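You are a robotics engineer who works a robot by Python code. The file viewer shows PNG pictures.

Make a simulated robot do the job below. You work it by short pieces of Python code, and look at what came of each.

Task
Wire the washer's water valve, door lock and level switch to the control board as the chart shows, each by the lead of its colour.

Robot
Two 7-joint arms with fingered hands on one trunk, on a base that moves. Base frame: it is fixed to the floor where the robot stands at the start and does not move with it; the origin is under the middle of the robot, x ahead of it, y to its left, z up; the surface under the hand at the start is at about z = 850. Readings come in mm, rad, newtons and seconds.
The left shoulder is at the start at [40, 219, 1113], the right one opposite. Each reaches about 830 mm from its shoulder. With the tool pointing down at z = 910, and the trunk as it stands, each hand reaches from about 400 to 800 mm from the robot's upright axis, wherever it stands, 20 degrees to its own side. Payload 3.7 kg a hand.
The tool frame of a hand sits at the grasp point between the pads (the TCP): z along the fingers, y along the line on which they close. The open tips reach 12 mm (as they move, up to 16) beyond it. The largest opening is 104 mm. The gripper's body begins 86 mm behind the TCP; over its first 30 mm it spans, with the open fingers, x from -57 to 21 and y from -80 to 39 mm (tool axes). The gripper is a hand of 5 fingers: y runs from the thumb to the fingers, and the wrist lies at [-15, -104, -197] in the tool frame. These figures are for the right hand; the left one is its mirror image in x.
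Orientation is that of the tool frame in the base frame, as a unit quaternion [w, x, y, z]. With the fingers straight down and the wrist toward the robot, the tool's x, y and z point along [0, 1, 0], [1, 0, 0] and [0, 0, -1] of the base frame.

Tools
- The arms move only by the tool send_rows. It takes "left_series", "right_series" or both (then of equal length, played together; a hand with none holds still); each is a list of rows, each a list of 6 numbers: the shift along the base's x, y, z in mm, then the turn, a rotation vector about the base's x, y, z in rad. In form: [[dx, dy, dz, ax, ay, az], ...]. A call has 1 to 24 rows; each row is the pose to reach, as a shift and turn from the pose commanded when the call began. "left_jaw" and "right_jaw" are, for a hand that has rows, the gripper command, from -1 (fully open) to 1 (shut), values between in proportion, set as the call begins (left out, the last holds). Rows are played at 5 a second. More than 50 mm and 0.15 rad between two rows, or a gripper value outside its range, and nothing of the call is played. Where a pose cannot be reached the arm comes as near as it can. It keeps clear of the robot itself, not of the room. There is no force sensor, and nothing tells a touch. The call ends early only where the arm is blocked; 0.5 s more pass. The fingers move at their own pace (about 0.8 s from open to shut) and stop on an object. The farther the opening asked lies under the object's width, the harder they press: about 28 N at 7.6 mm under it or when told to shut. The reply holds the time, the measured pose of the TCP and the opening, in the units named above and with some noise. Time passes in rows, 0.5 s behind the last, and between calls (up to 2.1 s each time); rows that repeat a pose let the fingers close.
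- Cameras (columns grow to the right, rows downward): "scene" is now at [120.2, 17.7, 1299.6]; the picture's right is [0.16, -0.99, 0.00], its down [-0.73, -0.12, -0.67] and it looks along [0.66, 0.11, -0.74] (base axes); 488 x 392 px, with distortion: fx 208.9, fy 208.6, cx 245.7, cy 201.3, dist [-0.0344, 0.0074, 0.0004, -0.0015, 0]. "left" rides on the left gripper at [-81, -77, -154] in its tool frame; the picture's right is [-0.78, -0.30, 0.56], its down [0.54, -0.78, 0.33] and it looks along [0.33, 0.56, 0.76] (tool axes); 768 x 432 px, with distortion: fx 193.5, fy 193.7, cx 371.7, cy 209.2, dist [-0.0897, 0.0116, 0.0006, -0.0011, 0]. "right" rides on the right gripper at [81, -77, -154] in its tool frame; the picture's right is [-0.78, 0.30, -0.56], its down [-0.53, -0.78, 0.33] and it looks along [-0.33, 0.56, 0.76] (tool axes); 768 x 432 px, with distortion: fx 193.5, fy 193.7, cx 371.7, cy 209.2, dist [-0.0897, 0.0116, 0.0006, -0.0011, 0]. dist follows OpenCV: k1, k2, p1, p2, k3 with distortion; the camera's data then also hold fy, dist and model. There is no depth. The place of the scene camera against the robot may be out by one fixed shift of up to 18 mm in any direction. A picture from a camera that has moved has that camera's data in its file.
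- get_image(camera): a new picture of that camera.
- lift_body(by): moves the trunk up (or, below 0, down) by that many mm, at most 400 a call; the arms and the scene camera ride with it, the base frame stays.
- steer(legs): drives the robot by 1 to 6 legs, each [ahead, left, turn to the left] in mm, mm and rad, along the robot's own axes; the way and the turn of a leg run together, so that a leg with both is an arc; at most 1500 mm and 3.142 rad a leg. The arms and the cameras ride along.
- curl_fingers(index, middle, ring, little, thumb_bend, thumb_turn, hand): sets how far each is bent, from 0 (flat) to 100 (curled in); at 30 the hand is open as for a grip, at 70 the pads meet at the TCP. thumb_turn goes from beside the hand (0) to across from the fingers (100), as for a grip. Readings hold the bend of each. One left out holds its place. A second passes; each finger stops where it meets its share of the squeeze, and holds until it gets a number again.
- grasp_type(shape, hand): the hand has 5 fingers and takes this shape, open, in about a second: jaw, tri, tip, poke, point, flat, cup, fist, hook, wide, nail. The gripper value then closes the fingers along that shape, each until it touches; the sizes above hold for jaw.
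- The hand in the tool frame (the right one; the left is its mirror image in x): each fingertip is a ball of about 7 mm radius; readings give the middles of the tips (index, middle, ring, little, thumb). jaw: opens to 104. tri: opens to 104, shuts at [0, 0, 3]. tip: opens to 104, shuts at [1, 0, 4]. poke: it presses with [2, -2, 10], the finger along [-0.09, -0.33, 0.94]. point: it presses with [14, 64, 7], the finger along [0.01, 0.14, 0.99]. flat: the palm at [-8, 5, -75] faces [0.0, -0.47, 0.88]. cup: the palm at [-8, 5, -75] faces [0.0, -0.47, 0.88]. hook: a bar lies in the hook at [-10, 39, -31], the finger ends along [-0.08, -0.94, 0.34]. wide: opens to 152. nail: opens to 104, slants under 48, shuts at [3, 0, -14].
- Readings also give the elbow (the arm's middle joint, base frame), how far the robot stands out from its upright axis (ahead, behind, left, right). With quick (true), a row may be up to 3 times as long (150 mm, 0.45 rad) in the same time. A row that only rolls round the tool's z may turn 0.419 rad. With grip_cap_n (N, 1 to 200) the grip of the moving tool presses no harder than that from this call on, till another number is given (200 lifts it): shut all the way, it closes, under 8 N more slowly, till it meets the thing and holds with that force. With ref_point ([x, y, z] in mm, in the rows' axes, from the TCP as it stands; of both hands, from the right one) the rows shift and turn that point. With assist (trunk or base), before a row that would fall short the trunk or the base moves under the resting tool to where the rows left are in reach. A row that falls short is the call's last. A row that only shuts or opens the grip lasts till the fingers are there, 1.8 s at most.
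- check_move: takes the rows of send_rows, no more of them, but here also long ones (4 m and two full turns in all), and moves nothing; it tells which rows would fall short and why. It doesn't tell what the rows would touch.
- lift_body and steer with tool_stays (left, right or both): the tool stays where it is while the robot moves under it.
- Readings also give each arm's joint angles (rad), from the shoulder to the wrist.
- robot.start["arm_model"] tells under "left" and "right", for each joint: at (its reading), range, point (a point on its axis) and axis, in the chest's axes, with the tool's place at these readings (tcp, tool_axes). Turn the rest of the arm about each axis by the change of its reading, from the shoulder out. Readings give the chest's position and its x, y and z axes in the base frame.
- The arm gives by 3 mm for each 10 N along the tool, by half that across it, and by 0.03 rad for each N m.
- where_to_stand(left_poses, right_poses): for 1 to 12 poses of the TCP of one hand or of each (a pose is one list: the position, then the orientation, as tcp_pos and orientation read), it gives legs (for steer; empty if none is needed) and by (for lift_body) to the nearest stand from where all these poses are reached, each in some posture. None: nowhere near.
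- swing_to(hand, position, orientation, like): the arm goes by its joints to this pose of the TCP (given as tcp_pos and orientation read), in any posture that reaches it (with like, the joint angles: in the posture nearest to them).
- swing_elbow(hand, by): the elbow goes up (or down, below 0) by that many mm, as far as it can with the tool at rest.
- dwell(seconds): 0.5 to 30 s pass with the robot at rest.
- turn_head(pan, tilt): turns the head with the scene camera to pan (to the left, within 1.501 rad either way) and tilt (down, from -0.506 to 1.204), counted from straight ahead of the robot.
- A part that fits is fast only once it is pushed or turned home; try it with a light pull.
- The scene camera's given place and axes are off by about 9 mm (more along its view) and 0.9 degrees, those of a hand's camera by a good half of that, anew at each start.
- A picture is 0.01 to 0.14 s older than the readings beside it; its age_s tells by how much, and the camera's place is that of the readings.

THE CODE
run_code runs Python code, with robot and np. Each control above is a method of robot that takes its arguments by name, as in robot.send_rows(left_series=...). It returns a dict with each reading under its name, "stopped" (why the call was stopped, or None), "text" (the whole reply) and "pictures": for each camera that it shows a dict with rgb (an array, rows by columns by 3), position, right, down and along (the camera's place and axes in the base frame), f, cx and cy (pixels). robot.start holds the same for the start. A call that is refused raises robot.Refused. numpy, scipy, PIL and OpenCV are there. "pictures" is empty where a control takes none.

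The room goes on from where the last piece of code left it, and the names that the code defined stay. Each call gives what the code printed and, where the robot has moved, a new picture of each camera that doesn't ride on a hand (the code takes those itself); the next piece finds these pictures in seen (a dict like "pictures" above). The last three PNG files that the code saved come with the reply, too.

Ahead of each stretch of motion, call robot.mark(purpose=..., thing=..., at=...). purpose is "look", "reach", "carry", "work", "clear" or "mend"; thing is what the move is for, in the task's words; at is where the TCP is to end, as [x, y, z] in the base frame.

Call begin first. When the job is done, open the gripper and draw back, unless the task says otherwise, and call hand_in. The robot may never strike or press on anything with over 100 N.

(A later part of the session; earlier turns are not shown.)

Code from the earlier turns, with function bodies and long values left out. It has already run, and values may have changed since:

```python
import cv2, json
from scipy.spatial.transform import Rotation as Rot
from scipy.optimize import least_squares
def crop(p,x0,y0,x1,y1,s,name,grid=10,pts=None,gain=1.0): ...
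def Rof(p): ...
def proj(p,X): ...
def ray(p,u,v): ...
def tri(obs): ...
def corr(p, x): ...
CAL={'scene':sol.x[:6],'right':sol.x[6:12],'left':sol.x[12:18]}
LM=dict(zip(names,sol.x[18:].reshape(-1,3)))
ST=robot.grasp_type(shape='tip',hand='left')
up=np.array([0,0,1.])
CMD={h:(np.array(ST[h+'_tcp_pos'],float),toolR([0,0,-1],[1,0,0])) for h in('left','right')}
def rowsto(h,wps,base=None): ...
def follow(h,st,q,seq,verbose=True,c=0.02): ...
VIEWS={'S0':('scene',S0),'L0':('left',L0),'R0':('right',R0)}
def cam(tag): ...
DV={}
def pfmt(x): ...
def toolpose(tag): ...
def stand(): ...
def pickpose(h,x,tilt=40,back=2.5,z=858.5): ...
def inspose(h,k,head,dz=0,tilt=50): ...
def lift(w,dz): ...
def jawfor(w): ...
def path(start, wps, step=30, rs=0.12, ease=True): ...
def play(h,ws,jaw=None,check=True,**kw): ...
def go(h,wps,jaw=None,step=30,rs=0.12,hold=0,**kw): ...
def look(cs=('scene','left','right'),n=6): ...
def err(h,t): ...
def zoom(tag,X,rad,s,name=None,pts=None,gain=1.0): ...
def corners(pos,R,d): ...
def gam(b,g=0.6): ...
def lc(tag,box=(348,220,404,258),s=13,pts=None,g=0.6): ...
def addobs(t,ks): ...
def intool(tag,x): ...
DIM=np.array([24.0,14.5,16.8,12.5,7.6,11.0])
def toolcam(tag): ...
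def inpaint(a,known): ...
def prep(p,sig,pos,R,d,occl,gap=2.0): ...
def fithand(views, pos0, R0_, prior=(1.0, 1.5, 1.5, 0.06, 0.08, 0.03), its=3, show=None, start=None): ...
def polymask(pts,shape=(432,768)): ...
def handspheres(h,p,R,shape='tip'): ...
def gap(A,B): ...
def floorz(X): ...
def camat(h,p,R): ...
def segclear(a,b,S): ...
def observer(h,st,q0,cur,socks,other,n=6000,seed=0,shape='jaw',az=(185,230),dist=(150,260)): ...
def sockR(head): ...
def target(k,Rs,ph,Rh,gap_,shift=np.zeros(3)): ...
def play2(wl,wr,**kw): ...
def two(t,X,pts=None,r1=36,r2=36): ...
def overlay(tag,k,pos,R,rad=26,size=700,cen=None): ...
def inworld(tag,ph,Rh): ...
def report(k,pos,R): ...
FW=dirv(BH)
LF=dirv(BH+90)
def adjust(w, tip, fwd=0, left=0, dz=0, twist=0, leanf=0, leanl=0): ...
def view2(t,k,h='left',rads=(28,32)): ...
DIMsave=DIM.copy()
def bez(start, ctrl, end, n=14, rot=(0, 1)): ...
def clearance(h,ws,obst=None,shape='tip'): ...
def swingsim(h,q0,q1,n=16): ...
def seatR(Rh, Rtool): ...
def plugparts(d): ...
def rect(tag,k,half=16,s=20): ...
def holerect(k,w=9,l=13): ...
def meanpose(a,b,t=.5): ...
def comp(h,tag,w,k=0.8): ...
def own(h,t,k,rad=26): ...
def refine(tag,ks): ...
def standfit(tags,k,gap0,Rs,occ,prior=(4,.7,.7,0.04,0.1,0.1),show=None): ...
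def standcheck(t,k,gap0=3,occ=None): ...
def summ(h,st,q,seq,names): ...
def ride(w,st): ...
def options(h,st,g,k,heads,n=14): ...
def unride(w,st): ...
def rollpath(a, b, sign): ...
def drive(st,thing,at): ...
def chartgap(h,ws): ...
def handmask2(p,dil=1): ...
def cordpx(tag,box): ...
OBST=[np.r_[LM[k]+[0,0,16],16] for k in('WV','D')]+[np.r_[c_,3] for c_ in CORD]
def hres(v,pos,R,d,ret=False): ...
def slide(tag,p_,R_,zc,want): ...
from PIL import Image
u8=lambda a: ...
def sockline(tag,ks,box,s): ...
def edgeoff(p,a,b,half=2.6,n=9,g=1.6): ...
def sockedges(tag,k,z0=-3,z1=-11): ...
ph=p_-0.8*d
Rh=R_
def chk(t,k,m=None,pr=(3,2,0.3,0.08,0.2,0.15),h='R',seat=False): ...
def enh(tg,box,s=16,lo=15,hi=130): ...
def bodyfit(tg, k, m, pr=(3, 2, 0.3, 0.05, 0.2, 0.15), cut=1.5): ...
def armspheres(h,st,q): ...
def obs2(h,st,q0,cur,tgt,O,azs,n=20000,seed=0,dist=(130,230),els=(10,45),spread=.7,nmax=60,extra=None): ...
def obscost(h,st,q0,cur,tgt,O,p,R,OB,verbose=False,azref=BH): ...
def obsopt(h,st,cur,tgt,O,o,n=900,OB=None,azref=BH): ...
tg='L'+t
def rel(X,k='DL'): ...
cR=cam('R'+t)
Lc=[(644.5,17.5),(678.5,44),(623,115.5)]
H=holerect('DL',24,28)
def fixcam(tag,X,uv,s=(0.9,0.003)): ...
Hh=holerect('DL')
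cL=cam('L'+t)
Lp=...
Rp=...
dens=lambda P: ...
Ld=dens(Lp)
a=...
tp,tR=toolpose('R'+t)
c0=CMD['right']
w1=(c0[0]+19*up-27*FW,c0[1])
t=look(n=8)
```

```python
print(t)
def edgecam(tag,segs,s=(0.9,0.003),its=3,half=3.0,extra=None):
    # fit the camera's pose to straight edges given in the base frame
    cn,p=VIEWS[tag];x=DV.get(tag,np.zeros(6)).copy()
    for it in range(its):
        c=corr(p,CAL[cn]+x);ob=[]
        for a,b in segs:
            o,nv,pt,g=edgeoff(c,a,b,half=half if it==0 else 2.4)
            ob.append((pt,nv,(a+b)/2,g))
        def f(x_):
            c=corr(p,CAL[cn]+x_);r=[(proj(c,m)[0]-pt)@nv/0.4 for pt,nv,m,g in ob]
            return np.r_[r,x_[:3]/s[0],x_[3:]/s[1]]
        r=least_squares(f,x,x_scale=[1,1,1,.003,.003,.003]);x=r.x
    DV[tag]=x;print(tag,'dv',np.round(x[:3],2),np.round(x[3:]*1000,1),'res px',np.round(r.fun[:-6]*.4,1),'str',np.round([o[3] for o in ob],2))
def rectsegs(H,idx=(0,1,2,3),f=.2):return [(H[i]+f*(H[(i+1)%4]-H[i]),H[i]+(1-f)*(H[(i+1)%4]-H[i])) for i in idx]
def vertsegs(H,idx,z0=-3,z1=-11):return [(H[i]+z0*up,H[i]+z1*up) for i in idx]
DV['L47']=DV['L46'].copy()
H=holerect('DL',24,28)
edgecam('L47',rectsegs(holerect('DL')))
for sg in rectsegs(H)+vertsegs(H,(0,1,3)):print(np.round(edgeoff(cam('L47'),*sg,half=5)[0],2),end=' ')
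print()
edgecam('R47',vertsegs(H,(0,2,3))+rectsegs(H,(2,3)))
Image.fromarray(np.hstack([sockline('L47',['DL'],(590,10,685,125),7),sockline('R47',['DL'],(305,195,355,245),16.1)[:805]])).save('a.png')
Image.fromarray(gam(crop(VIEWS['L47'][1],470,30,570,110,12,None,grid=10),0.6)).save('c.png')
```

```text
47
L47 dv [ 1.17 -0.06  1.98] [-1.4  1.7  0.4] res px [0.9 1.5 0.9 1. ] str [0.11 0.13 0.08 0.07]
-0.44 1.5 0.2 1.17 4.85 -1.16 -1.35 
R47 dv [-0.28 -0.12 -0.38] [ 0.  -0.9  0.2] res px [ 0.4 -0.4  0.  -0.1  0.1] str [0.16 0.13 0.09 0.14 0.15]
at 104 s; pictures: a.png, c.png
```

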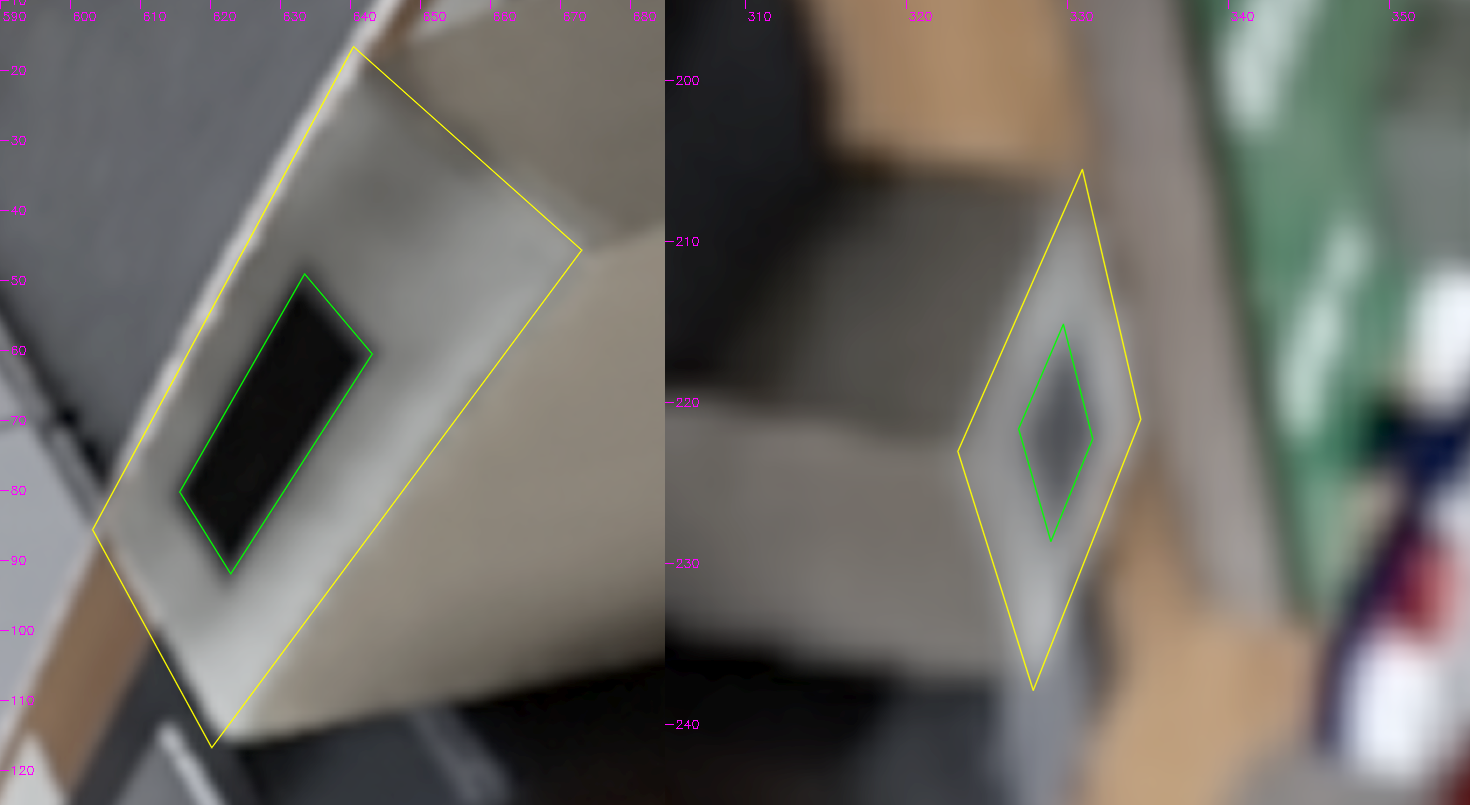

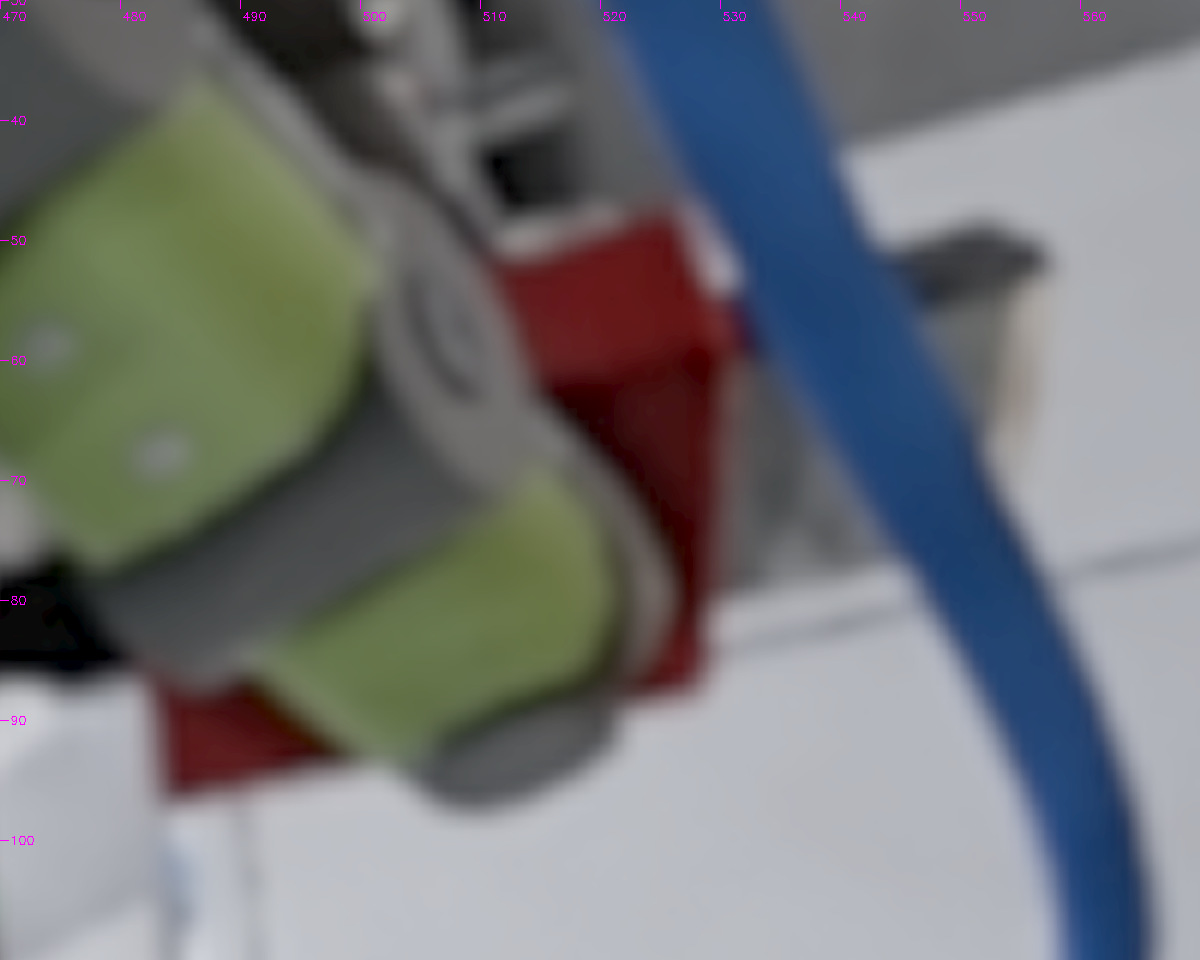

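```python
pw,Rw=inworld('R47',ph,Rh)
cL=cam('L47');cR=cam('R47')
print('Rw',np.round(Rw,2))
sy=np.sign(Rw[:,1]@FW);sz=np.sign(Rw[:,2]@LF)
def P3(x,a,f,l):  # a along the axis, f forward, l left
    R=Rot.from_rotvec(x[3:6]).as_matrix()@Rw;return pw+x[:3]+R@np.array([a,f*sy,l*sz])
def feats(x):
    L,W,Hh_,l,w,h=x[6:12];F=[]
    # left camera: points
    F+=[('L',P3(x,L/2,-W/2,Hh_/2),(526.3,47.0)),('L',P3(x,L/2,W/2,Hh_/2),(530.3,59.3)),('L',P3(x,L/2,W/2,-Hh_/2),(528.7,87.7)),('L',P3(x,-L/2,W/2,-Hh_/2),(483.3,96.6)),
        ('L',P3(x,L/2+l-2.2,-w/2,h/2),(552.3,48.0)),('L',P3(x,L/2+l-2.2,w/2,h/2),(554.3,54.6))]
    return F
def f(x):
    r=[]
    for c,X,uv in feats(x):r+=list(proj(cL,X)[0]-uv)
    L,W,Hh_,l,w,h=x[6:12]
    A,B=proj(cL,[P3(x,L/2,w/2,-h/2),P3(x,L/2+l,w/2,-h/2)]);n_=np.array([-(B-A)[1],(B-A)[0]])/np.linalg.norm(B-A)
    r+=[(A-[533,79.6])@n_,(A-[544,77.3])@n_]
    Rr=[(P3(x,L/2,W/2,Hh_/2),(355,240)),(P3(x,L/2,-W/2,Hh_/2),(351.2,253.2)),(P3(x,-L/2,W/2,Hh_/2),(379.3,245.5)),(P3(x,-L/2,-W/2,Hh_/2),(376.8,258))]
    for X,uv in Rr:r+=list((proj(cR,X)[0]-uv)/1.5)
    return np.r_[r,(x[6:12]-DIM)/[1,1,1,1,1,2]*0.5]
s=least_squares(f,np.r_[np.zeros(6),DIM],x_scale=np.r_[1,1,1,.05,.05,.05,np.ones(6)]);x=s.x
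print(np.round(x,2),np.round(s.fun,1))
Rw2=Rot.from_rotvec(x[3:6]).as_matrix()@Rw;pw2=pw+x[:3];report('DL',pw2,Rw2)
DIM[:]=x[6:12]
Image.fromarray(np.hstack([overlay('L47',None,pw2,Rw2,45,cen=pw2+Rw2[:,0]*5),overlay('R47',None,pw2,Rw2,26,cen=pw2+Rw2[:,0]*5)])).save('a.png')
DIM[:]=DIMsave
tp,tR=toolpose('R47');print('in hand',tR.T@(pw2-tp),np.round(tR.T@Rw2,2));print('tips in plug',(tp+np.array(ST['right_fingertips'])[[0,4]]@tR.T-pw2)@Rw2)
```

```text
Rw [[ 0.05 -0.98 -0.19]
 [ 0.   -0.19  0.98]
 [-1.   -0.05 -0.01]]
[-0.45 -2.9   3.06  0.02  0.01  0.07 24.84 14.11 16.47 13.8   7.62 11.52] [ 0.4  0.3 -0.1  0.1 -0.6 -0.2 -0.2  0.6 -0.5 -0.2  0.3 -0.1 -0.1 -0.2 -0.5 -0.2 -0.8 -0.5 -0.4 -0.3 -0.9  0.2  0.4 -0.2 -0.2  0.7  0.   0.1]
tip: fwd -26.01 left -2.49 up 21.38 | axis lean fwd 2.4 left 0.9 deg | twist 2.4
in hand [-2.37 -1.83  5.02] [[ 0.81 -0.04  0.59]
 [-0.07 -1.    0.04]
 [ 0.58 -0.07 -0.81]]
tips in plug [[  2.05 -11.62   2.39]
 [ -0.47  13.95   0.08]]
at 104 s; pictures: a.png
```

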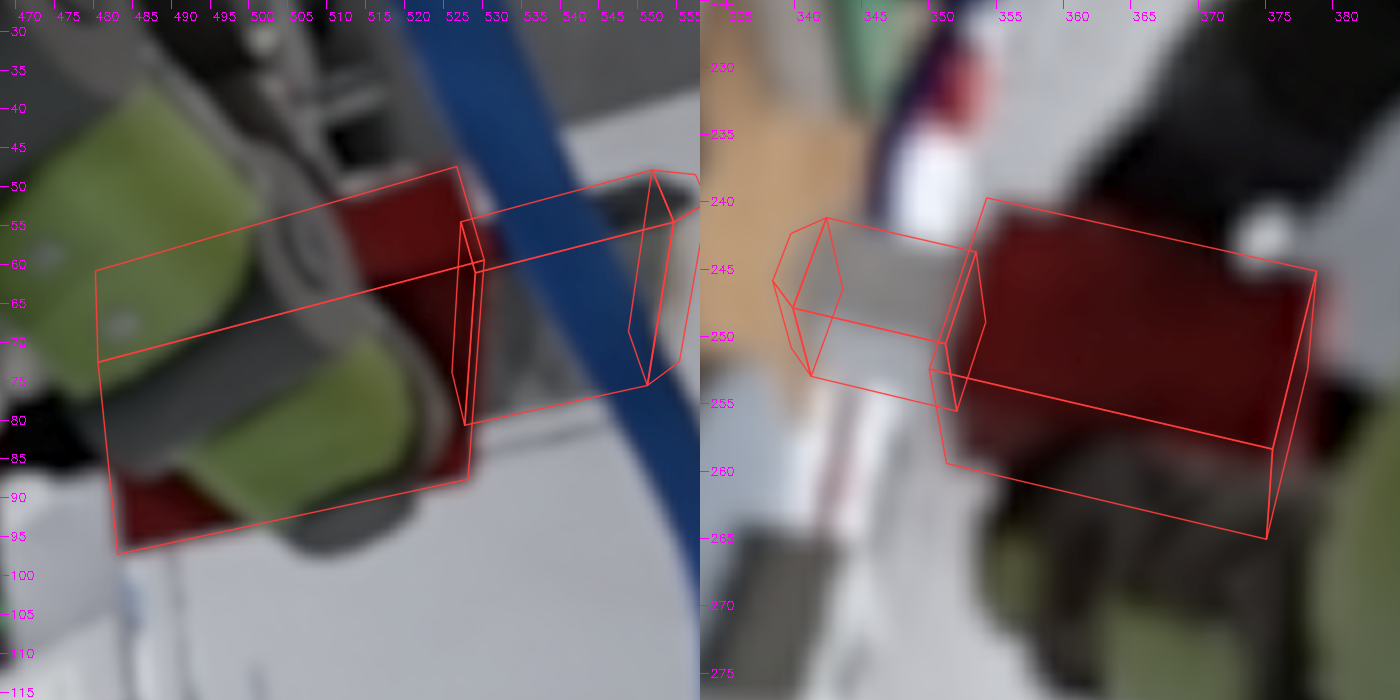

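```python
ph,Rh=tR.T@(pw2-tp),tR.T@Rw2
Image.fromarray(lc('R47',(320,150,440,290),7)).save('b.png')
Ld=dens(np.array([(516,0),(528,30),(539,55),(551,76),(559,92),(562,110),(560,130),(552,160),(540,185),(528,208)],float))
for u,v in [(364.5,206),(359,214),(353,222.5),(349,230),(346.5,236),(346,241)]:
    best=[]
    for a,b in Ld:
        X,e=tri([(cR,u,v),(cL,a,b)]);best.append((np.abs(e).sum(),X))
    e=np.array([b[0] for b in best]);ii=[i for i in range(len(e)) if e[i]<3.5 and e[i]<=e[max(0,i-5):i+6].min()]
    print((u,v),[rel(best[i][1])[0].tolist() for i in ii],round(e.min(),1))
print('cams',rel(cL['position']),rel(cR['position']))
for a,b in Ld[::12]:
    d=ray(cL,a,b);print((a,b),[rel(cL['position']+d*((f_-(cL['position']-LM['DL'])@FW)/(d@FW)))[0].tolist() for f_ in (0,15,30)])
```

```text
(364.5, 206) [[6.6, 27.9, 38.9], [35.6, -6.0, 31.7]] 0.1
(359, 214) [[5.0, 15.9, 33.2], [23.8, -8.2, 27.5]] 0.0
(353, 222.5) [[2.4, 2.9, 26.6], [7.2, -3.7, 24.6], [10.5, -8.6, 23.6]] 0.0
(349, 230) [[-2.3, -5.8, 22.6], [-1.9, -6.4, 22.4], [-1.5, -7.1, 22.3], [-1.1, -7.7, 22.1]] 0.0
(346.5, 236) [[-8.9, -8.2, 21.4], [-8.5, -8.8, 21.2], [-4.0, -16.3, 19.2], [-3.6, -17.0, 19.0], [-3.2, -17.7, 18.8]] 0.0
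(346, 241) [[-16.9, -4.9, 23.5], [-3.4, -29.0, 17.2]] 0.0
cams [[105.2  79.3  60.2]] [[-115.7  171.1   69.4]]
(np.float64(516.0), np.float64(0.0)) [[0.0, 42.0, 44.5], [15.0, 47.4, 46.7], [30.0, 52.7, 49.0]]
(np.float64(528.0), np.float64(30.0)) [[0.0, 30.1, 39.8], [15.0, 37.2, 42.7], [30.0, 44.2, 45.6]]
(np.float64(539.0), np.float64(55.0)) [[0.0, 18.4, 34.8], [15.0, 27.1, 38.4], [30.0, 35.8, 42.0]]
(np.float64(551.0), np.float64(76.0)) [[0.0, 6.8, 28.6], [15.0, 17.1, 33.1], [30.0, 27.5, 37.6]]
(np.float64(559.0), np.float64(92.0)) [[0.0, -3.1, 23.6], [15.0, 8.7, 28.9], [30.0, 20.4, 34.1]]
(np.float64(562.0), np.float64(110.0)) [[0.0, -14.9, 20.1], [15.0, -1.4, 25.8], [30.0, 12.0, 31.5]]
(np.float64(560.0), np.float64(130.0)) [[-0.0, -29.6, 18.0], [15.0, -14.1, 24.0], [30.0, 1.4, 30.0]]
(np.float64(552.0), np.float64(160.0)) [[0.0, -57.5, 16.8], [15.0, -38.0, 23.0], [30.0, -18.5, 29.2]]
(np.float64(540.0), np.float64(185.0)) [[0.0, -89.2, 18.9], [15.0, -65.2, 24.8], [30.0, -41.1, 30.7]]
at 104 s; pictures: b.png
```

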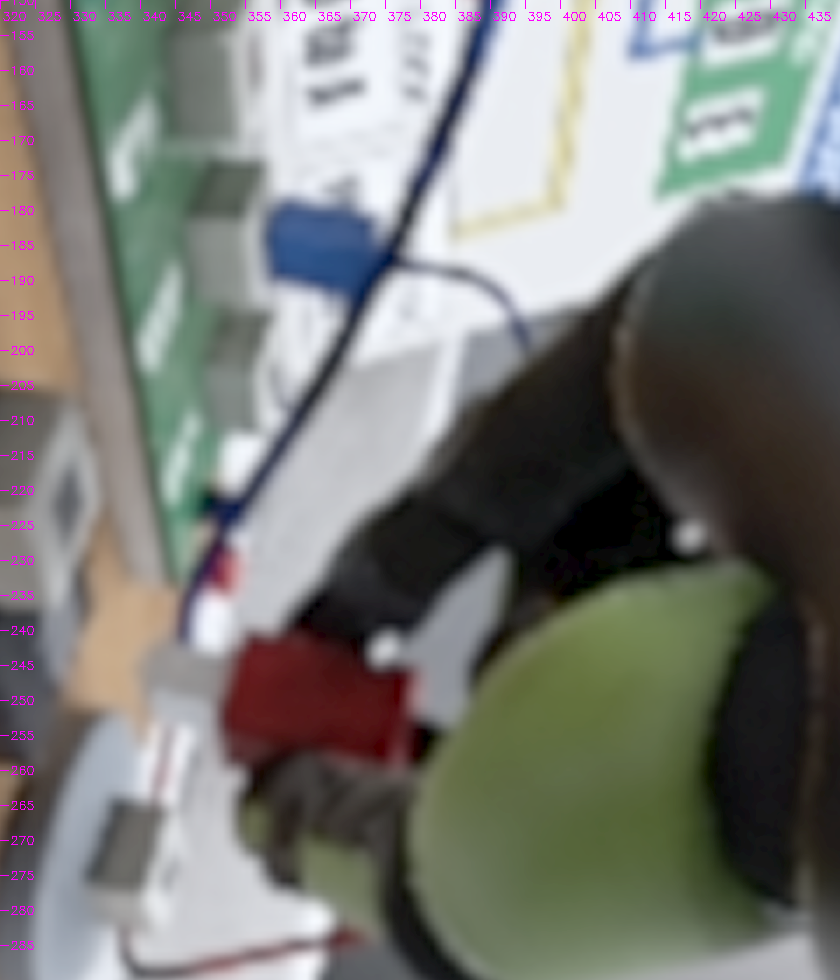

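```python
DIM[:]=[24.4,14.3,16.6,13.1,7.6,11.5];DIMsave=DIM.copy();TIP=DIM[0]/2+DIM[3]
c0=CMD['right'];pw,Rw=inworld('R47',ph,Rh);tip=pw+Rw[:,0]*TIP;e=tip-LM['DL'];report('DL',pw,Rw)
def tipto(f,l,z,leanl=0,leanf=0,twist=0):return adjust(c0,tip,fwd=f-e@FW,left=l-e@LF,dz=z-e[2],leanl=leanl,leanf=leanf,twist=twist)
wps=[tipto(-40,0,14,3),tipto(-46,0,2,5,twist=-1),tipto(-41,0,-8,5,twist=-2),tipto(-29,0,-9,5,twist=-2),tipto(-20,0,-4,4,-1,-2),tipto(-17,0,3.5,3,-2,-2),tipto(-8,0.5,4,3,-2,-2),tipto(0,0.5,3.5,3,-2,-2)]
print(robot.check_move(right_series=rowsto('right',wps))['text'][:600])
SL=np.vstack([handspheres('left',*CMD['left']),armspheres('left',stand(),np.array(ST['left_joint angles']))])
print([round(gap(handspheres('right',*w_),SL)) for w_ in wps],[round(gap(handspheres('right',*w_),np.array(OBST[:2]))) for w_ in wps])
```

```text
tip: fwd -25.98 left -2.48 up 20.58 | axis lean fwd 2.4 left 0.9 deg | twist 2.4
every row is in reach
right fingertips at the last pose, as now bent (base frame): [[580.0, -36.0, 928.0], [553.0, -2.0, 971.0], [551.0, -8.0, 988.0], [549.0, -11.0, 1000.0], [556.0, -44.0, 929.0]]
[73, 82, 84, 77, 68, 61, 56, 49] [83, 81, 75, 71, 68, 70, 66, 59]
at 104 s; pictures: scene
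```

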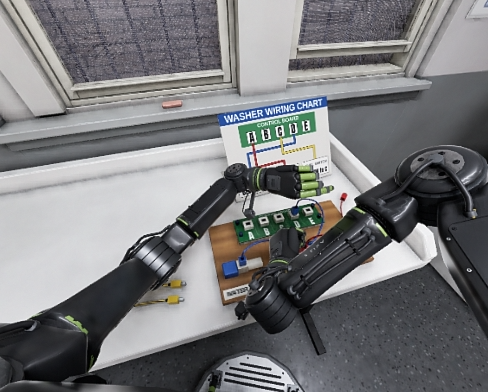

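```python
wps=[tipto(-40,0,14,3),tipto(-46,0,2,5,twist=-1),tipto(-41,0,-8,5,twist=-2),tipto(-30,0,-9,5,twist=-2),tipto(-22,0,-4,4,-1,-2),tipto(-19,0,3.5,3,-2,-2),tipto(-9,0.5,4.5,3,-2,-2),tipto(-2,0.5,4,3,-2,-2),tipto(1,0.5,4,3,-2,-2)]
robot.mark(purpose='mend',thing='red plug, door lock socket',at=[float(v) for v in wps[-1][0]])
play('right',wps,jaw=1,grip_cap_n=12)
t=look(('left','right'),n=8);err('right',t)
DV['L'+t]=DV['L47'].copy()
pw,Rw=inworld('R'+t,ph,Rh);report('DL',pw,Rw)
Image.fromarray(lc('R'+t,(325,195,415,285),9)).save('b.png')
Image.fromarray(gam(crop(VIEWS['L'+t][1],510,0,690,140,7,None,grid=10),0.6)).save('c.png')
```

```text
t 106.1 stopped None base [166.4, 109.2, -0.207] chest [171.1, 106.9, 1208.8]
right [570.8, -35.3, 932.0] [0.361, 0.567, 0.705, -0.229] w 2.1 q [1.632, 0.014, -2.166, 2.047, 0.628, -1.888, 1.436] tips [0.6, 9.7, 4.9] [-3.2, -15.7, 3.7]
actual-cmd [ 0.31  1.3  -0.13] rot(mrad) [-2.11 -2.22 -0.63]
tip: fwd 0.95 left -0.22 up 2.08 | axis lean fwd 0.6 left 3.8 deg | twist 0.3
at 106 s; pictures: scene, b.png, c.png
```

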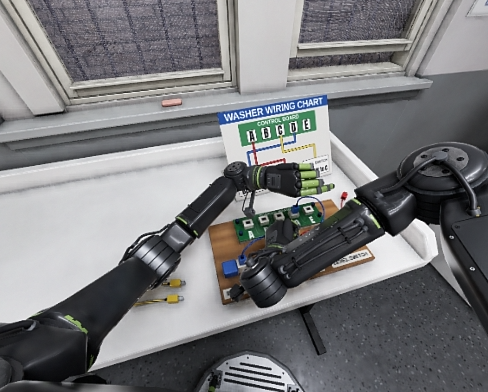

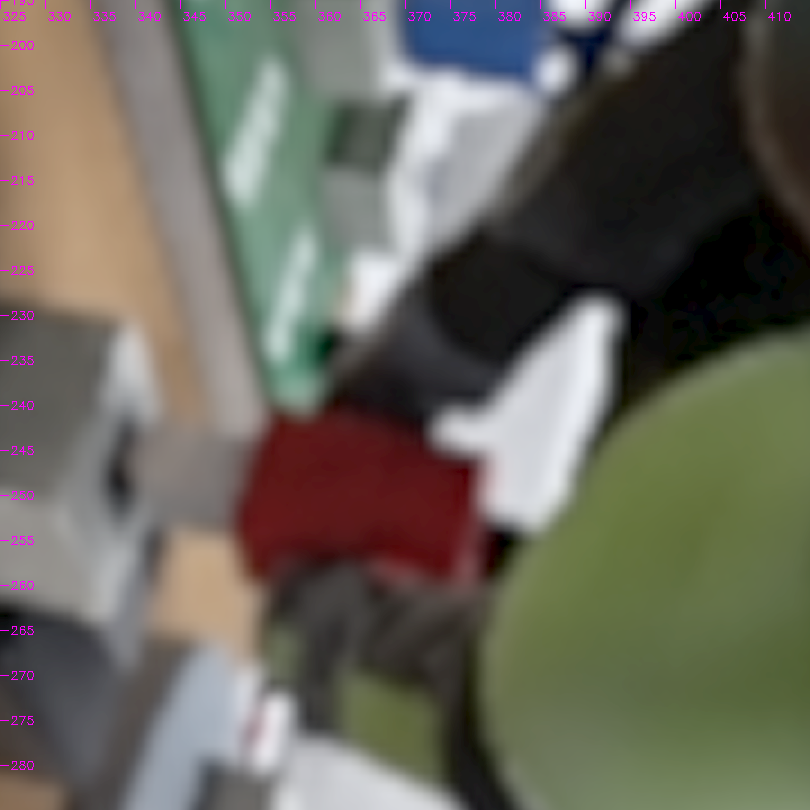

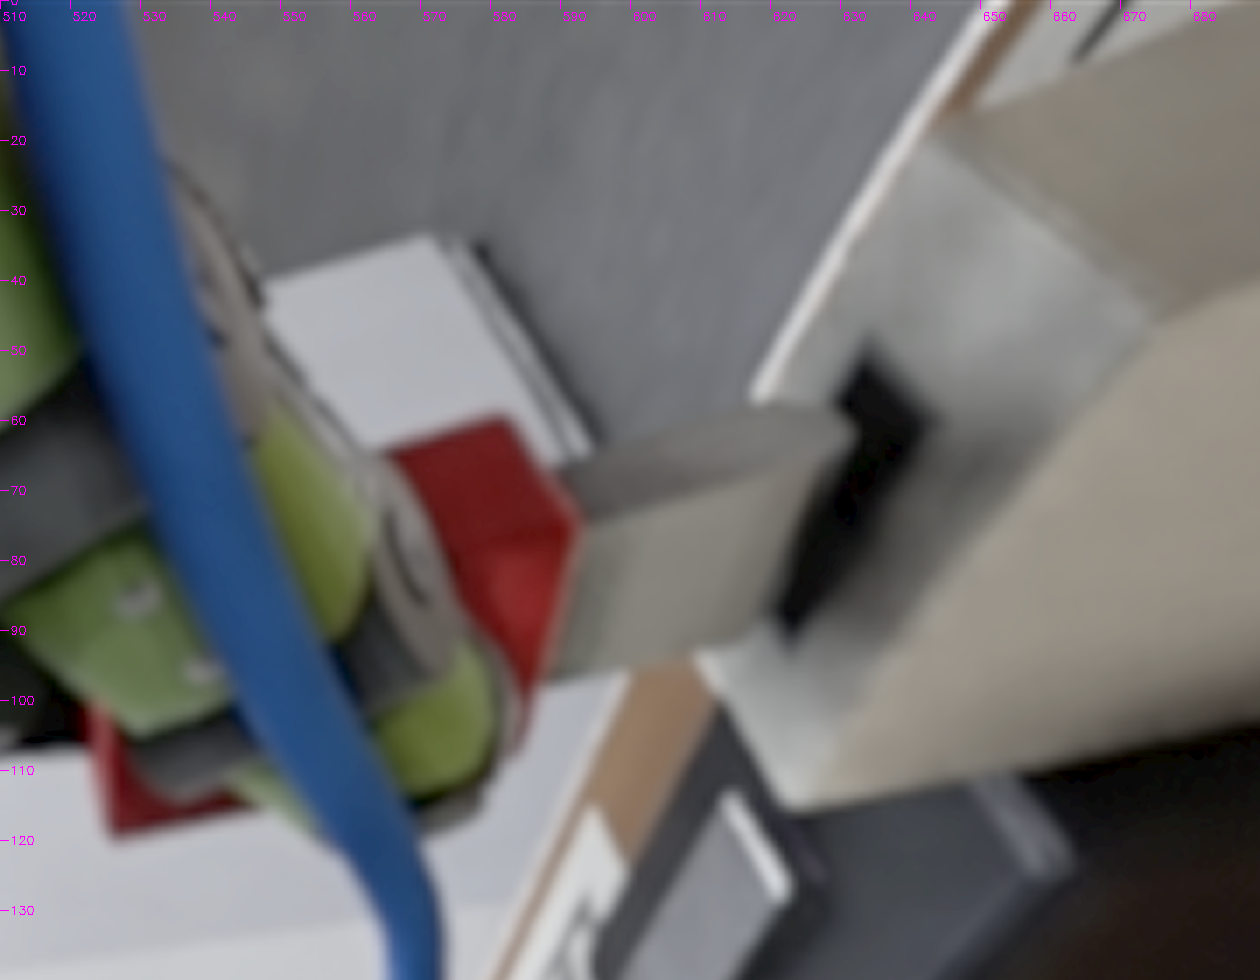

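```python
def plugedges(pw,Rw,specs,free=(0,1,2,3,4,5),prior=(2,2,2,.03,.03,.03),its=3,half=2.6,verbose=True,dw=True):
    # specs: (tag, a, b, sigma) with a, b as functions of the sizes, in (along, forward, left)
    sy=np.sign(Rw[:,1]@FW) if abs(Rw[:,1]@FW)>.5 else 1;sz=np.sign(Rw[:,2]@LF) if abs(Rw[:,2]@LF)>.5 else 1;tip=pw+Rw[:,0]*TIP
    def P(x,v):
        R=Rot.from_rotvec(x[3]*FW+x[4]*LF+x[5]*up).as_matrix()@Rw;v=np.array(v,float)
        if v[0]>DIM[0]/2+.01:v[1]+=np.sign(v[1])*x[6]/2;v[2]+=np.sign(v[2])*x[7]/2
        return tip+x[0]*FW+x[1]*LF+x[2]*up+R@(v*[1,sy,sz]-[TIP,0,0])
    x=np.zeros(8);cs={s[0]:cam(s[0]) for s in specs}
    for it in range(its):
        ob=[edgeoff(cs[tg],P(x,a),P(x,b),half=half if it==0 else 2.0) for tg,a,b,sg in specs]
        def f(y):return np.r_[[(proj(cs[tg],(P(y,a)+P(y,b))/2)[0]-o[2])@o[1]/sg for (tg,a,b,sg),o in zip(specs,ob)],y[:6]/prior,y[6:]/.4]
        s=least_squares(f,x,x_scale=[1,1,1,.03,.03,.03,1,1]);x=s.x
    sd=np.sqrt(np.diag(np.linalg.inv(s.jac.T@s.jac)))
    if verbose:print('res px',np.round(s.fun[:len(specs)]*[q[3] for q in specs],1),'\nstr',np.round([o[3] for o in ob],2),'\nsd',np.round(sd[:3],2),np.round(np.degrees(sd[3:6]),1),'blade +',np.round(x[6:],2))
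    R=Rot.from_rotvec(x[3]*FW+x[4]*LF+x[5]*up).as_matrix()@Rw
    return P(x,(0,0,0)),R
L2,W2,H2,l_,w2_,h2_=DIM[0]/2,DIM[1]/2,DIM[2]/2,DIM[3],DIM[4]/2,DIM[5]/2
def hspec(tg):
    H=holerect('DL',8.2,12.3);Hs=holerect('DL',23.4,27.4)
    return rectsegs(H,(0,3))+rectsegs(H,(1,),.35)+[(H[3]+.05*(H[2]-H[3]),H[3]+.2*(H[2]-H[3]))]
DV['L48']=DV['L47'].copy()
# the left camera stands still: compare with the picture in which the hole was free
def imshift(t0,t1,box):
    x0,y0,x1,y1=box;g=lambda t:VIEWS[t][1]['rgb'].mean(2).astype(np.float32)
    M=np.eye(2,3,dtype=np.float32);M[0,2]=x0;M[1,2]=y0
    cc,M=cv2.findTransformECC(g(t0)[y0:y1,x0:x1].copy(),g(t1),M,cv2.MOTION_TRANSLATION,(3,100,1e-6),None,3);return np.round(M[:,2]-[x0,y0],2),round(cc,3)
print(imshift('L47','L48',(628,0,700,50)),imshift('L47','L48',(596,104,680,190)))
edgecam('L47',rectsegs(holerect('DL',7.8,12.2)))
def samecam(t0,t1,boxes,k='DL'):
    # carry a fixed camera over by the shift of the picture
    c0=cam(t0);X=[];uv=[]
    for b in boxes:
        u,v=(b[0]+b[2])/2,(b[1]+b[3])/2;s_,cc=imshift(t0,t1,b);X.append(c0['position']+ray(c0,u,v)*np.linalg.norm(LM[k]-c0['position']));uv.append(np.array([u,v])+s_)
    cn,p=VIEWS[t1];x0=np.zeros(6)
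    s=least_squares(lambda x:np.r_[(proj(corr(p,CAL[cn]+x),X)-uv).ravel()/.05,(corr(p,CAL[cn]+x)['position']-c0['position'])/.5,Rot.from_matrix(Rof(corr(p,CAL[cn]+x))@Rof(c0).T).as_rotvec()/.002],x0,x_scale=[1,1,1,.003,.003,.003]);DV[t1]=s.x
BX=[(628,0,700,50),(596,104,680,190)]
samecam('L47','L48',BX)
H=holerect('DL',24,28);edgecam('R48',vertsegs(H,(0,2,3))+rectsegs(H,(3,)))
pw,Rw=inworld('R48',ph,Rh);report('DL',pw,Rw)
def specsDL(tl,tr,d1=9.5):
    a0,a1=L2+2.5,L2+d1;am=(a0+a1)/2
    S=[(tl,(a0+1,-w2_,h2_),(am,-w2_,h2_),.4),(tl,(a0+1,w2_,h2_),(a1,w2_,h2_),.4),(tl,(a0+1,w2_,-h2_),(am,w2_,-h2_),.4),(tl,(am,w2_,-h2_),(a1-1,w2_,-h2_),.4),
       (tl,(L2-5,-W2,H2),(L2-1,-W2,H2),.8),(tl,(-L2+1,W2,-H2),(-L2+6,W2,-H2),.8),(tl,(L2,W2,H2-2),(L2,W2,0),.8),(tl,(-L2,W2,-H2+1),(-L2,W2,-H2+6),.8),
       (tr,(a0,w2_,h2_),(a1-1,w2_,h2_),.3),(tr,(a0,-w2_,-h2_),(a1-1,-w2_,-h2_),.3),(tr,(L2,W2-2,H2),(L2,-W2+2,H2),.5),(tr,(L2-4,W2,H2),(L2-1.5,W2,H2),.6),(tr,(-L2+1.5,W2,H2),(-L2+5,W2,H2),.6)]
    return S
pw2,Rw2=plugedges(pw,Rw,specsDL('L48','R48'));report('DL',pw2,Rw2)
Image.fromarray(np.hstack([overlay('L48','DL',pw2,Rw2,62,cen=LM['DL']+15*up),overlay('R48','DL',pw2,Rw2,26,cen=LM['DL']+16*up)])).save('a.png')
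```

```text
(array([ 0.84, -0.79]), 0.808) (array([0.56, 0.  ]), 0.984)
L47 dv [ 1.58 -0.25  2.43] [-1.4  2.5  0.5] res px [1.6 1.9 1.5 1.4] str [0.11 0.12 0.08 0.07]
R48 dv [-0.02 -0.05 -0.22] [ 0.2 -0.1 -0. ] res px [ 0.4 -0.  -0.3  0. ] str [0.17 0.16 0.12 0.15]
tip: fwd 0.88 left 0.01 up 2.08 | axis lean fwd 0.6 left 3.8 deg | twist 0.3
res px [-0.1  0.2  0.  -0.1  0.2 -0.4  0.8  1.   0.1  0.1  0.  -0.4  0.1] 
str [0.03 0.06 0.21 0.05 0.26 0.31 0.04 0.24 0.06 0.15 0.1  0.17 0.4 ] 
sd [0.23 0.22 0.25] [0.9 0.9 1.3] blade + [-0.15  0.2 ]
tip: fwd 0.72 left -0.11 up 1.99 | axis lean fwd -0.2 left 3.5 deg | twist 0.9
at 106 s; pictures: a.png
```

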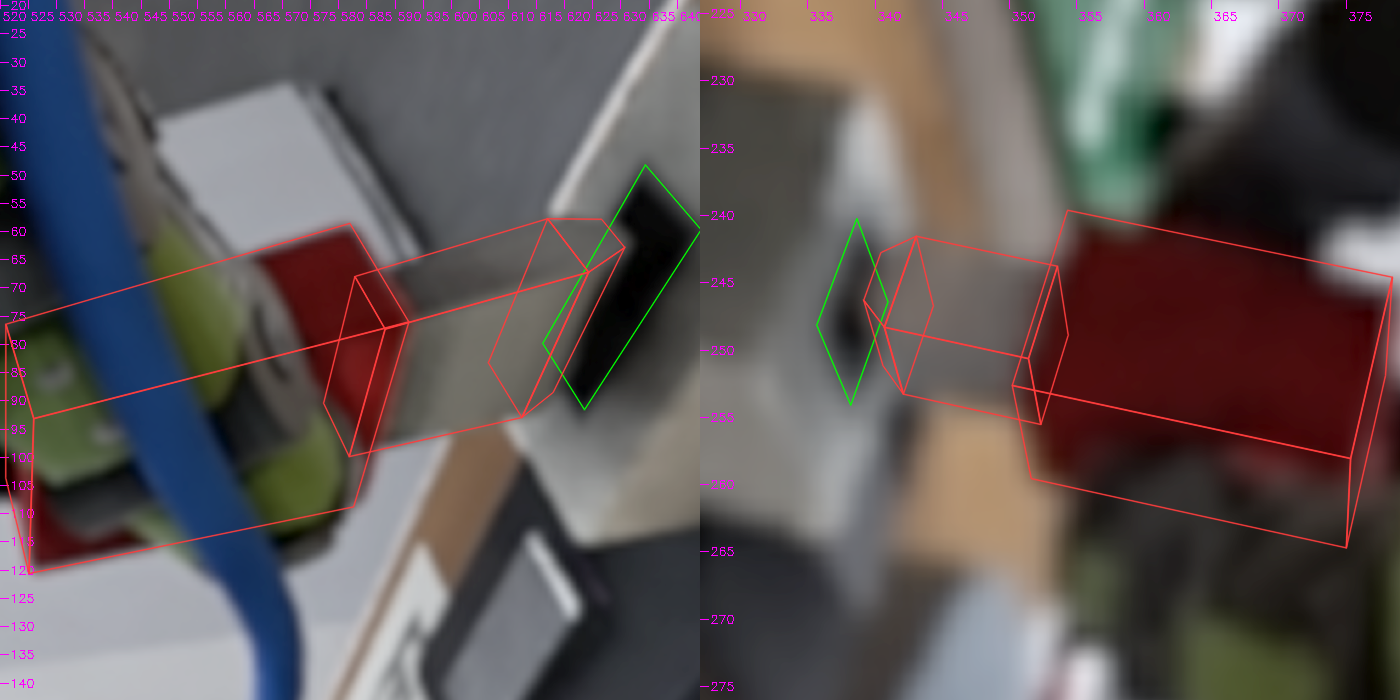

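```python
tp,tR=toolpose('R48');ph,Rh=tR.T@(pw2-tp),tR.T@Rw2
c0=CMD['right'];tip=pw2+Rw2[:,0]*TIP
ws=[adjust(c0,tip,fwd=-.6,left=.2,dz=-1),adjust(c0,tip,fwd=-.6,left=.2,dz=-3),adjust(c0,tip,fwd=-.6,left=.2,dz=-5,leanl=-.5),adjust(c0,tip,fwd=-.7,left=.1,dz=-7,leanl=-1.7),adjust(c0,tip,fwd=-.8,left=0,dz=-8.5,leanl=-3)]
robot.mark(purpose='work',thing='red plug, door lock socket',at=[float(v) for v in ws[-1][0]])
play('right',ws)
t=look(('left','right'),n=8);err('right',t)
samecam('L47','L'+t,BX[1:]);edgecam('R'+t,vertsegs(H,(0,2,3)))
pw,Rw=inworld('R'+t,ph,Rh);report('DL',pw,Rw)
Image.fromarray(np.hstack([overlay('L'+t,None,None,Rw,62,cen=LM['DL']+11*up),overlay('R'+t,None,None,Rw,26,cen=LM['DL']+14*up)])).save('b.png')
Image.fromarray(np.hstack([overlay('L'+t,'DL',pw,Rw,62,cen=LM['DL']+11*up),overlay('R'+t,'DL',pw,Rw,26,cen=LM['DL']+14*up)])).save('a.png')
```

```text
t 107.8 stopped None base [166.4, 109.2, -0.207] chest [171.0, 107.1, 1208.9]
right [570.1, -34.7, 924.5] [0.378, 0.559, 0.697, -0.244] w 0.4 q [1.607, -0.024, -2.19, 2.014, 0.625, -1.922, 1.429] tips [2.2, 11.0, 6.3] [-2.9, -12.6, 3.2]
actual-cmd [-0.13  0.84  3.29] rot(mrad) [ 0.5  -0.1  -0.98]
R49 dv [ 0.04 -0.48 -0.29] [ 0.8 -0.   0.2] res px [ 0.5 -0.3 -0.2] str [0.19 0.15 0.13]
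tip: fwd -0.24 left 0.01 up -3.06 | axis lean fwd -0.3 left 0.7 deg | twist 0.9
at 108 s; pictures: scene, b.png, a.png
```

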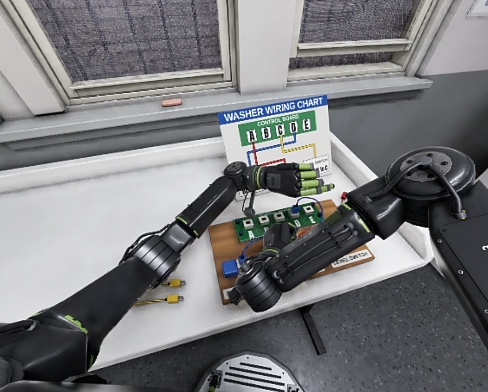

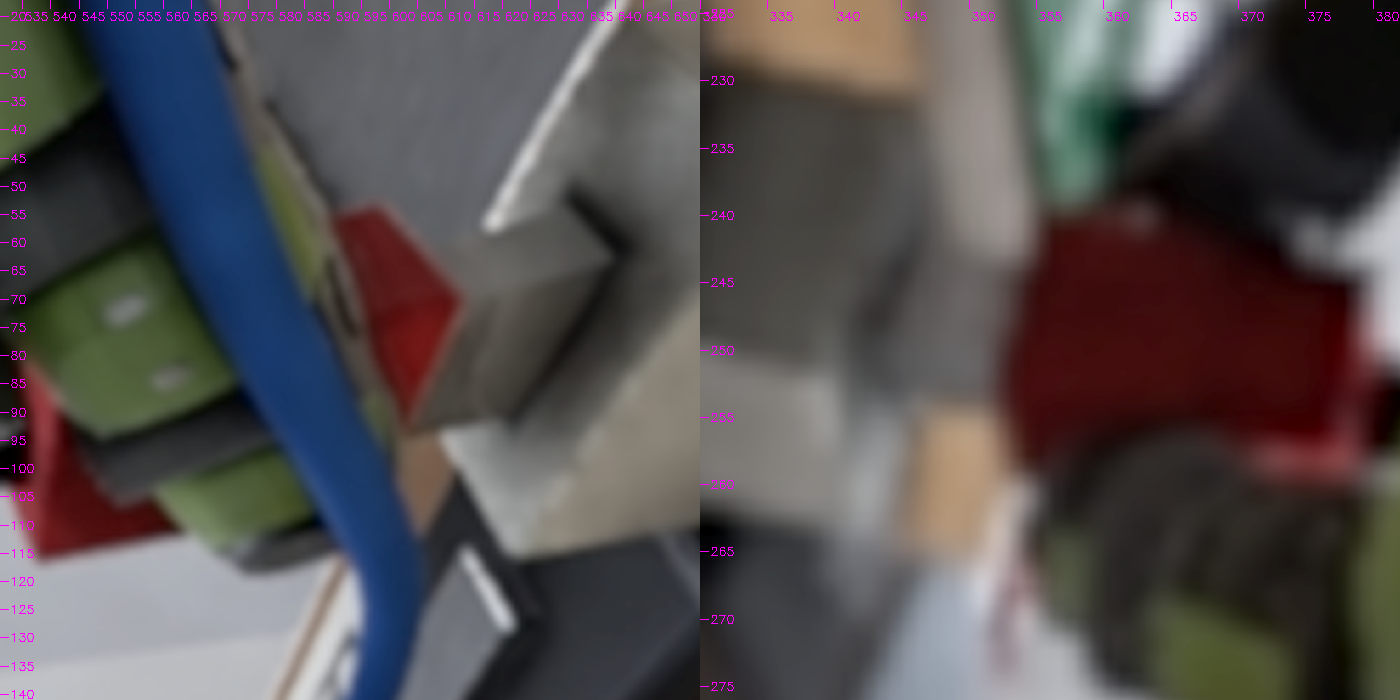

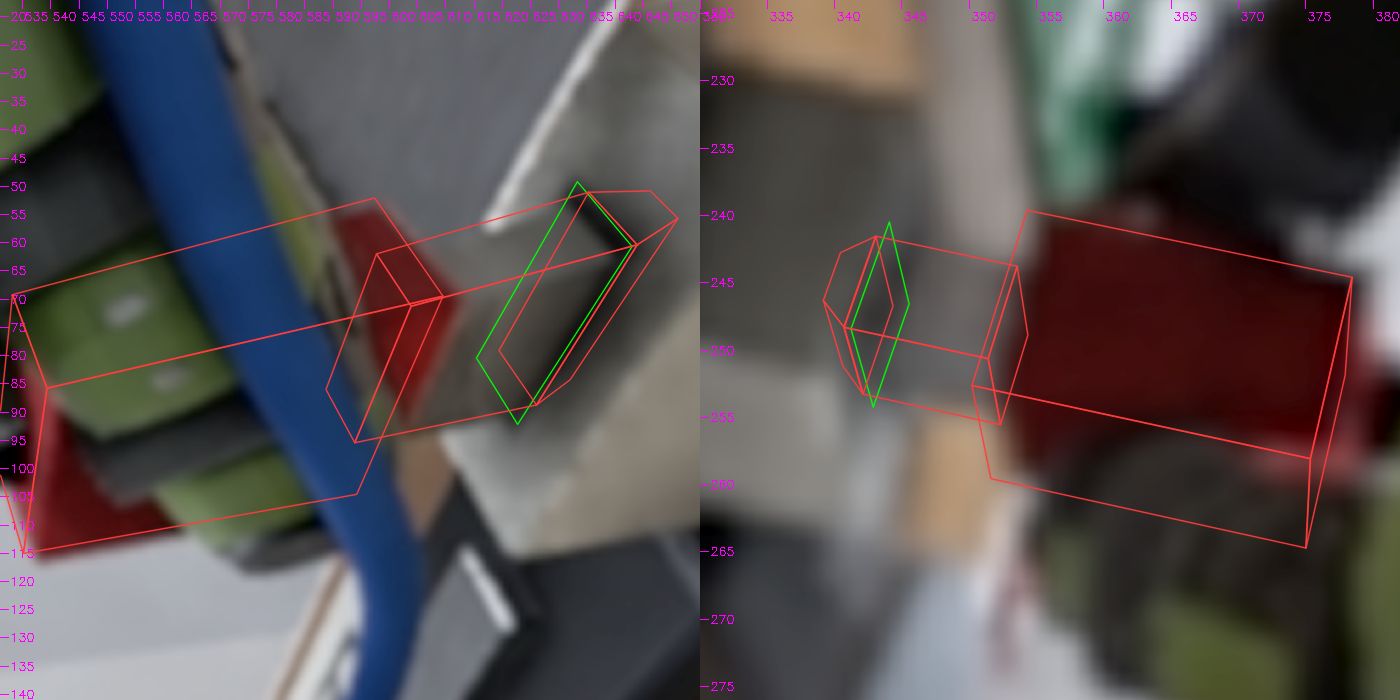

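```python
def specsIn(tl,tr,gap_):
    a0,a1=L2+2.5,L2+max(gap_-1.5,4)
    return [(tl,(a0+1,w2_,h2_),(a1+.5,w2_,h2_),.6),(tl,(L2-3,-W2,H2),(L2-1,-W2,H2),.8),(tl,(-L2+1,W2,-H2),(-L2+6,W2,-H2),.6),(tl,(L2,W2,H2-2),(L2,W2,0),.8),(tl,(L2,W2-2,H2),(L2,-W2+2,H2),.8),(tl,(-L2,W2,-H2+1),(-L2,W2,-H2+6),.8),(tl,(L2-4,W2,H2),(L2-1.5,W2,H2),.8),
       (tr,(a0,w2_,h2_),(a1,w2_,h2_),.4),(tr,(a0,-w2_,-h2_),(a1,-w2_,-h2_),.4),(tr,(L2,W2-2,H2),(L2,-W2+2,H2),.5),(tr,(L2-4,W2,H2),(L2-1.5,W2,H2),.6),(tr,(-L2+1.5,W2,H2),(-L2+5,W2,H2),.6)]
def foot(k,pw,Rw):
    report(k,pw,Rw);b=pw+Rw[:,0]*L2-LM[k];print('foot fwd %.1f left %.1f gap %.1f'%(b@FW,b@LF,b[2]))
pw2,Rw2=plugedges(pw,Rw,specsIn('L49','R49',9),half=3.5);foot('DL',pw2,Rw2)
print(CMD['right'][0])
c0=CMD['right'];tip=pw2+Rw2[:,0]*TIP
ws=[adjust(c0,tip,fwd=-.25*i,dz=-2*i,leanf=.6*i) for i in (1,2,3)]
robot.mark(purpose='work',thing='red plug, door lock socket',at=[float(v) for v in ws[-1][0]])
play('right',ws,jaw=1,grip_cap_n=18)
t=look(('left','right'),n=8);err('right',t)
samecam('L47','L'+t,BX[1:]);edgecam('R'+t,vertsegs(H,(0,2,3)))
pw,Rw=inworld('R'+t,ph,Rh);foot('DL',pw,Rw)
Image.fromarray(np.hstack([overlay('L'+t,None,None,Rw,62,cen=LM['DL']+11*up),overlay('R'+t,None,None,Rw,26,cen=LM['DL']+14*up)])).save('b.png')
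Image.fromarray(np.hstack([overlay('L'+t,'DL',pw,Rw,62,cen=LM['DL']+11*up),overlay('R'+t,'DL',pw,Rw,26,cen=LM['DL']+14*up)])).save('a.png')
```

```text
res px [ 0.3  0.  -0.1  0.9 -0.5  0.8 -0.6 -0.1  0.5  0.8 -0.1 -0.1] 
str [0.03 0.04 0.3  0.04 0.06 0.12 0.01 0.06 0.12 0.13 0.09 0.11] 
sd [0.31 0.36 0.22] [1.  0.9 1.3] blade + [0.14 0.25]
tip: fwd 0.56 left 0.01 up -3.26 | axis lean fwd -1.7 left 0.7 deg | twist -0.9
foot fwd 1.0 left -0.2 gap 9.8
[569.21 -35.23 922.  ]
t 108.9 stopped None base [166.4, 109.2, -0.207] chest [172.1, 108.4, 1211.3]
right [567.6, -34.6, 918.1] [0.388, 0.563, 0.691, -0.233] w 0.0 q [1.541, -0.014, -2.185, 2.004, 0.541, -1.972, 1.421] tips [-0.3, 10.6, 6.1] [-5.3, -11.1, 3.5]
actual-cmd [-0.21  3.25  2.44] rot(mrad) [-4.24 -3.83 -2.33]
R50 dv [-0.05  0.11 -0.3 ] [-0.5 -0.2  0. ] res px [ 0.3 -0.2 -0.1] str [0.15 0.13 0.12]
tip: fwd -1.08 left 1.76 up -9.90 | axis lean fwd 1.7 left 0.4 deg | twist 0.7
foot fwd -1.5 left 1.7 gap 3.2
at 109 s; pictures: scene, b.png, a.png
```

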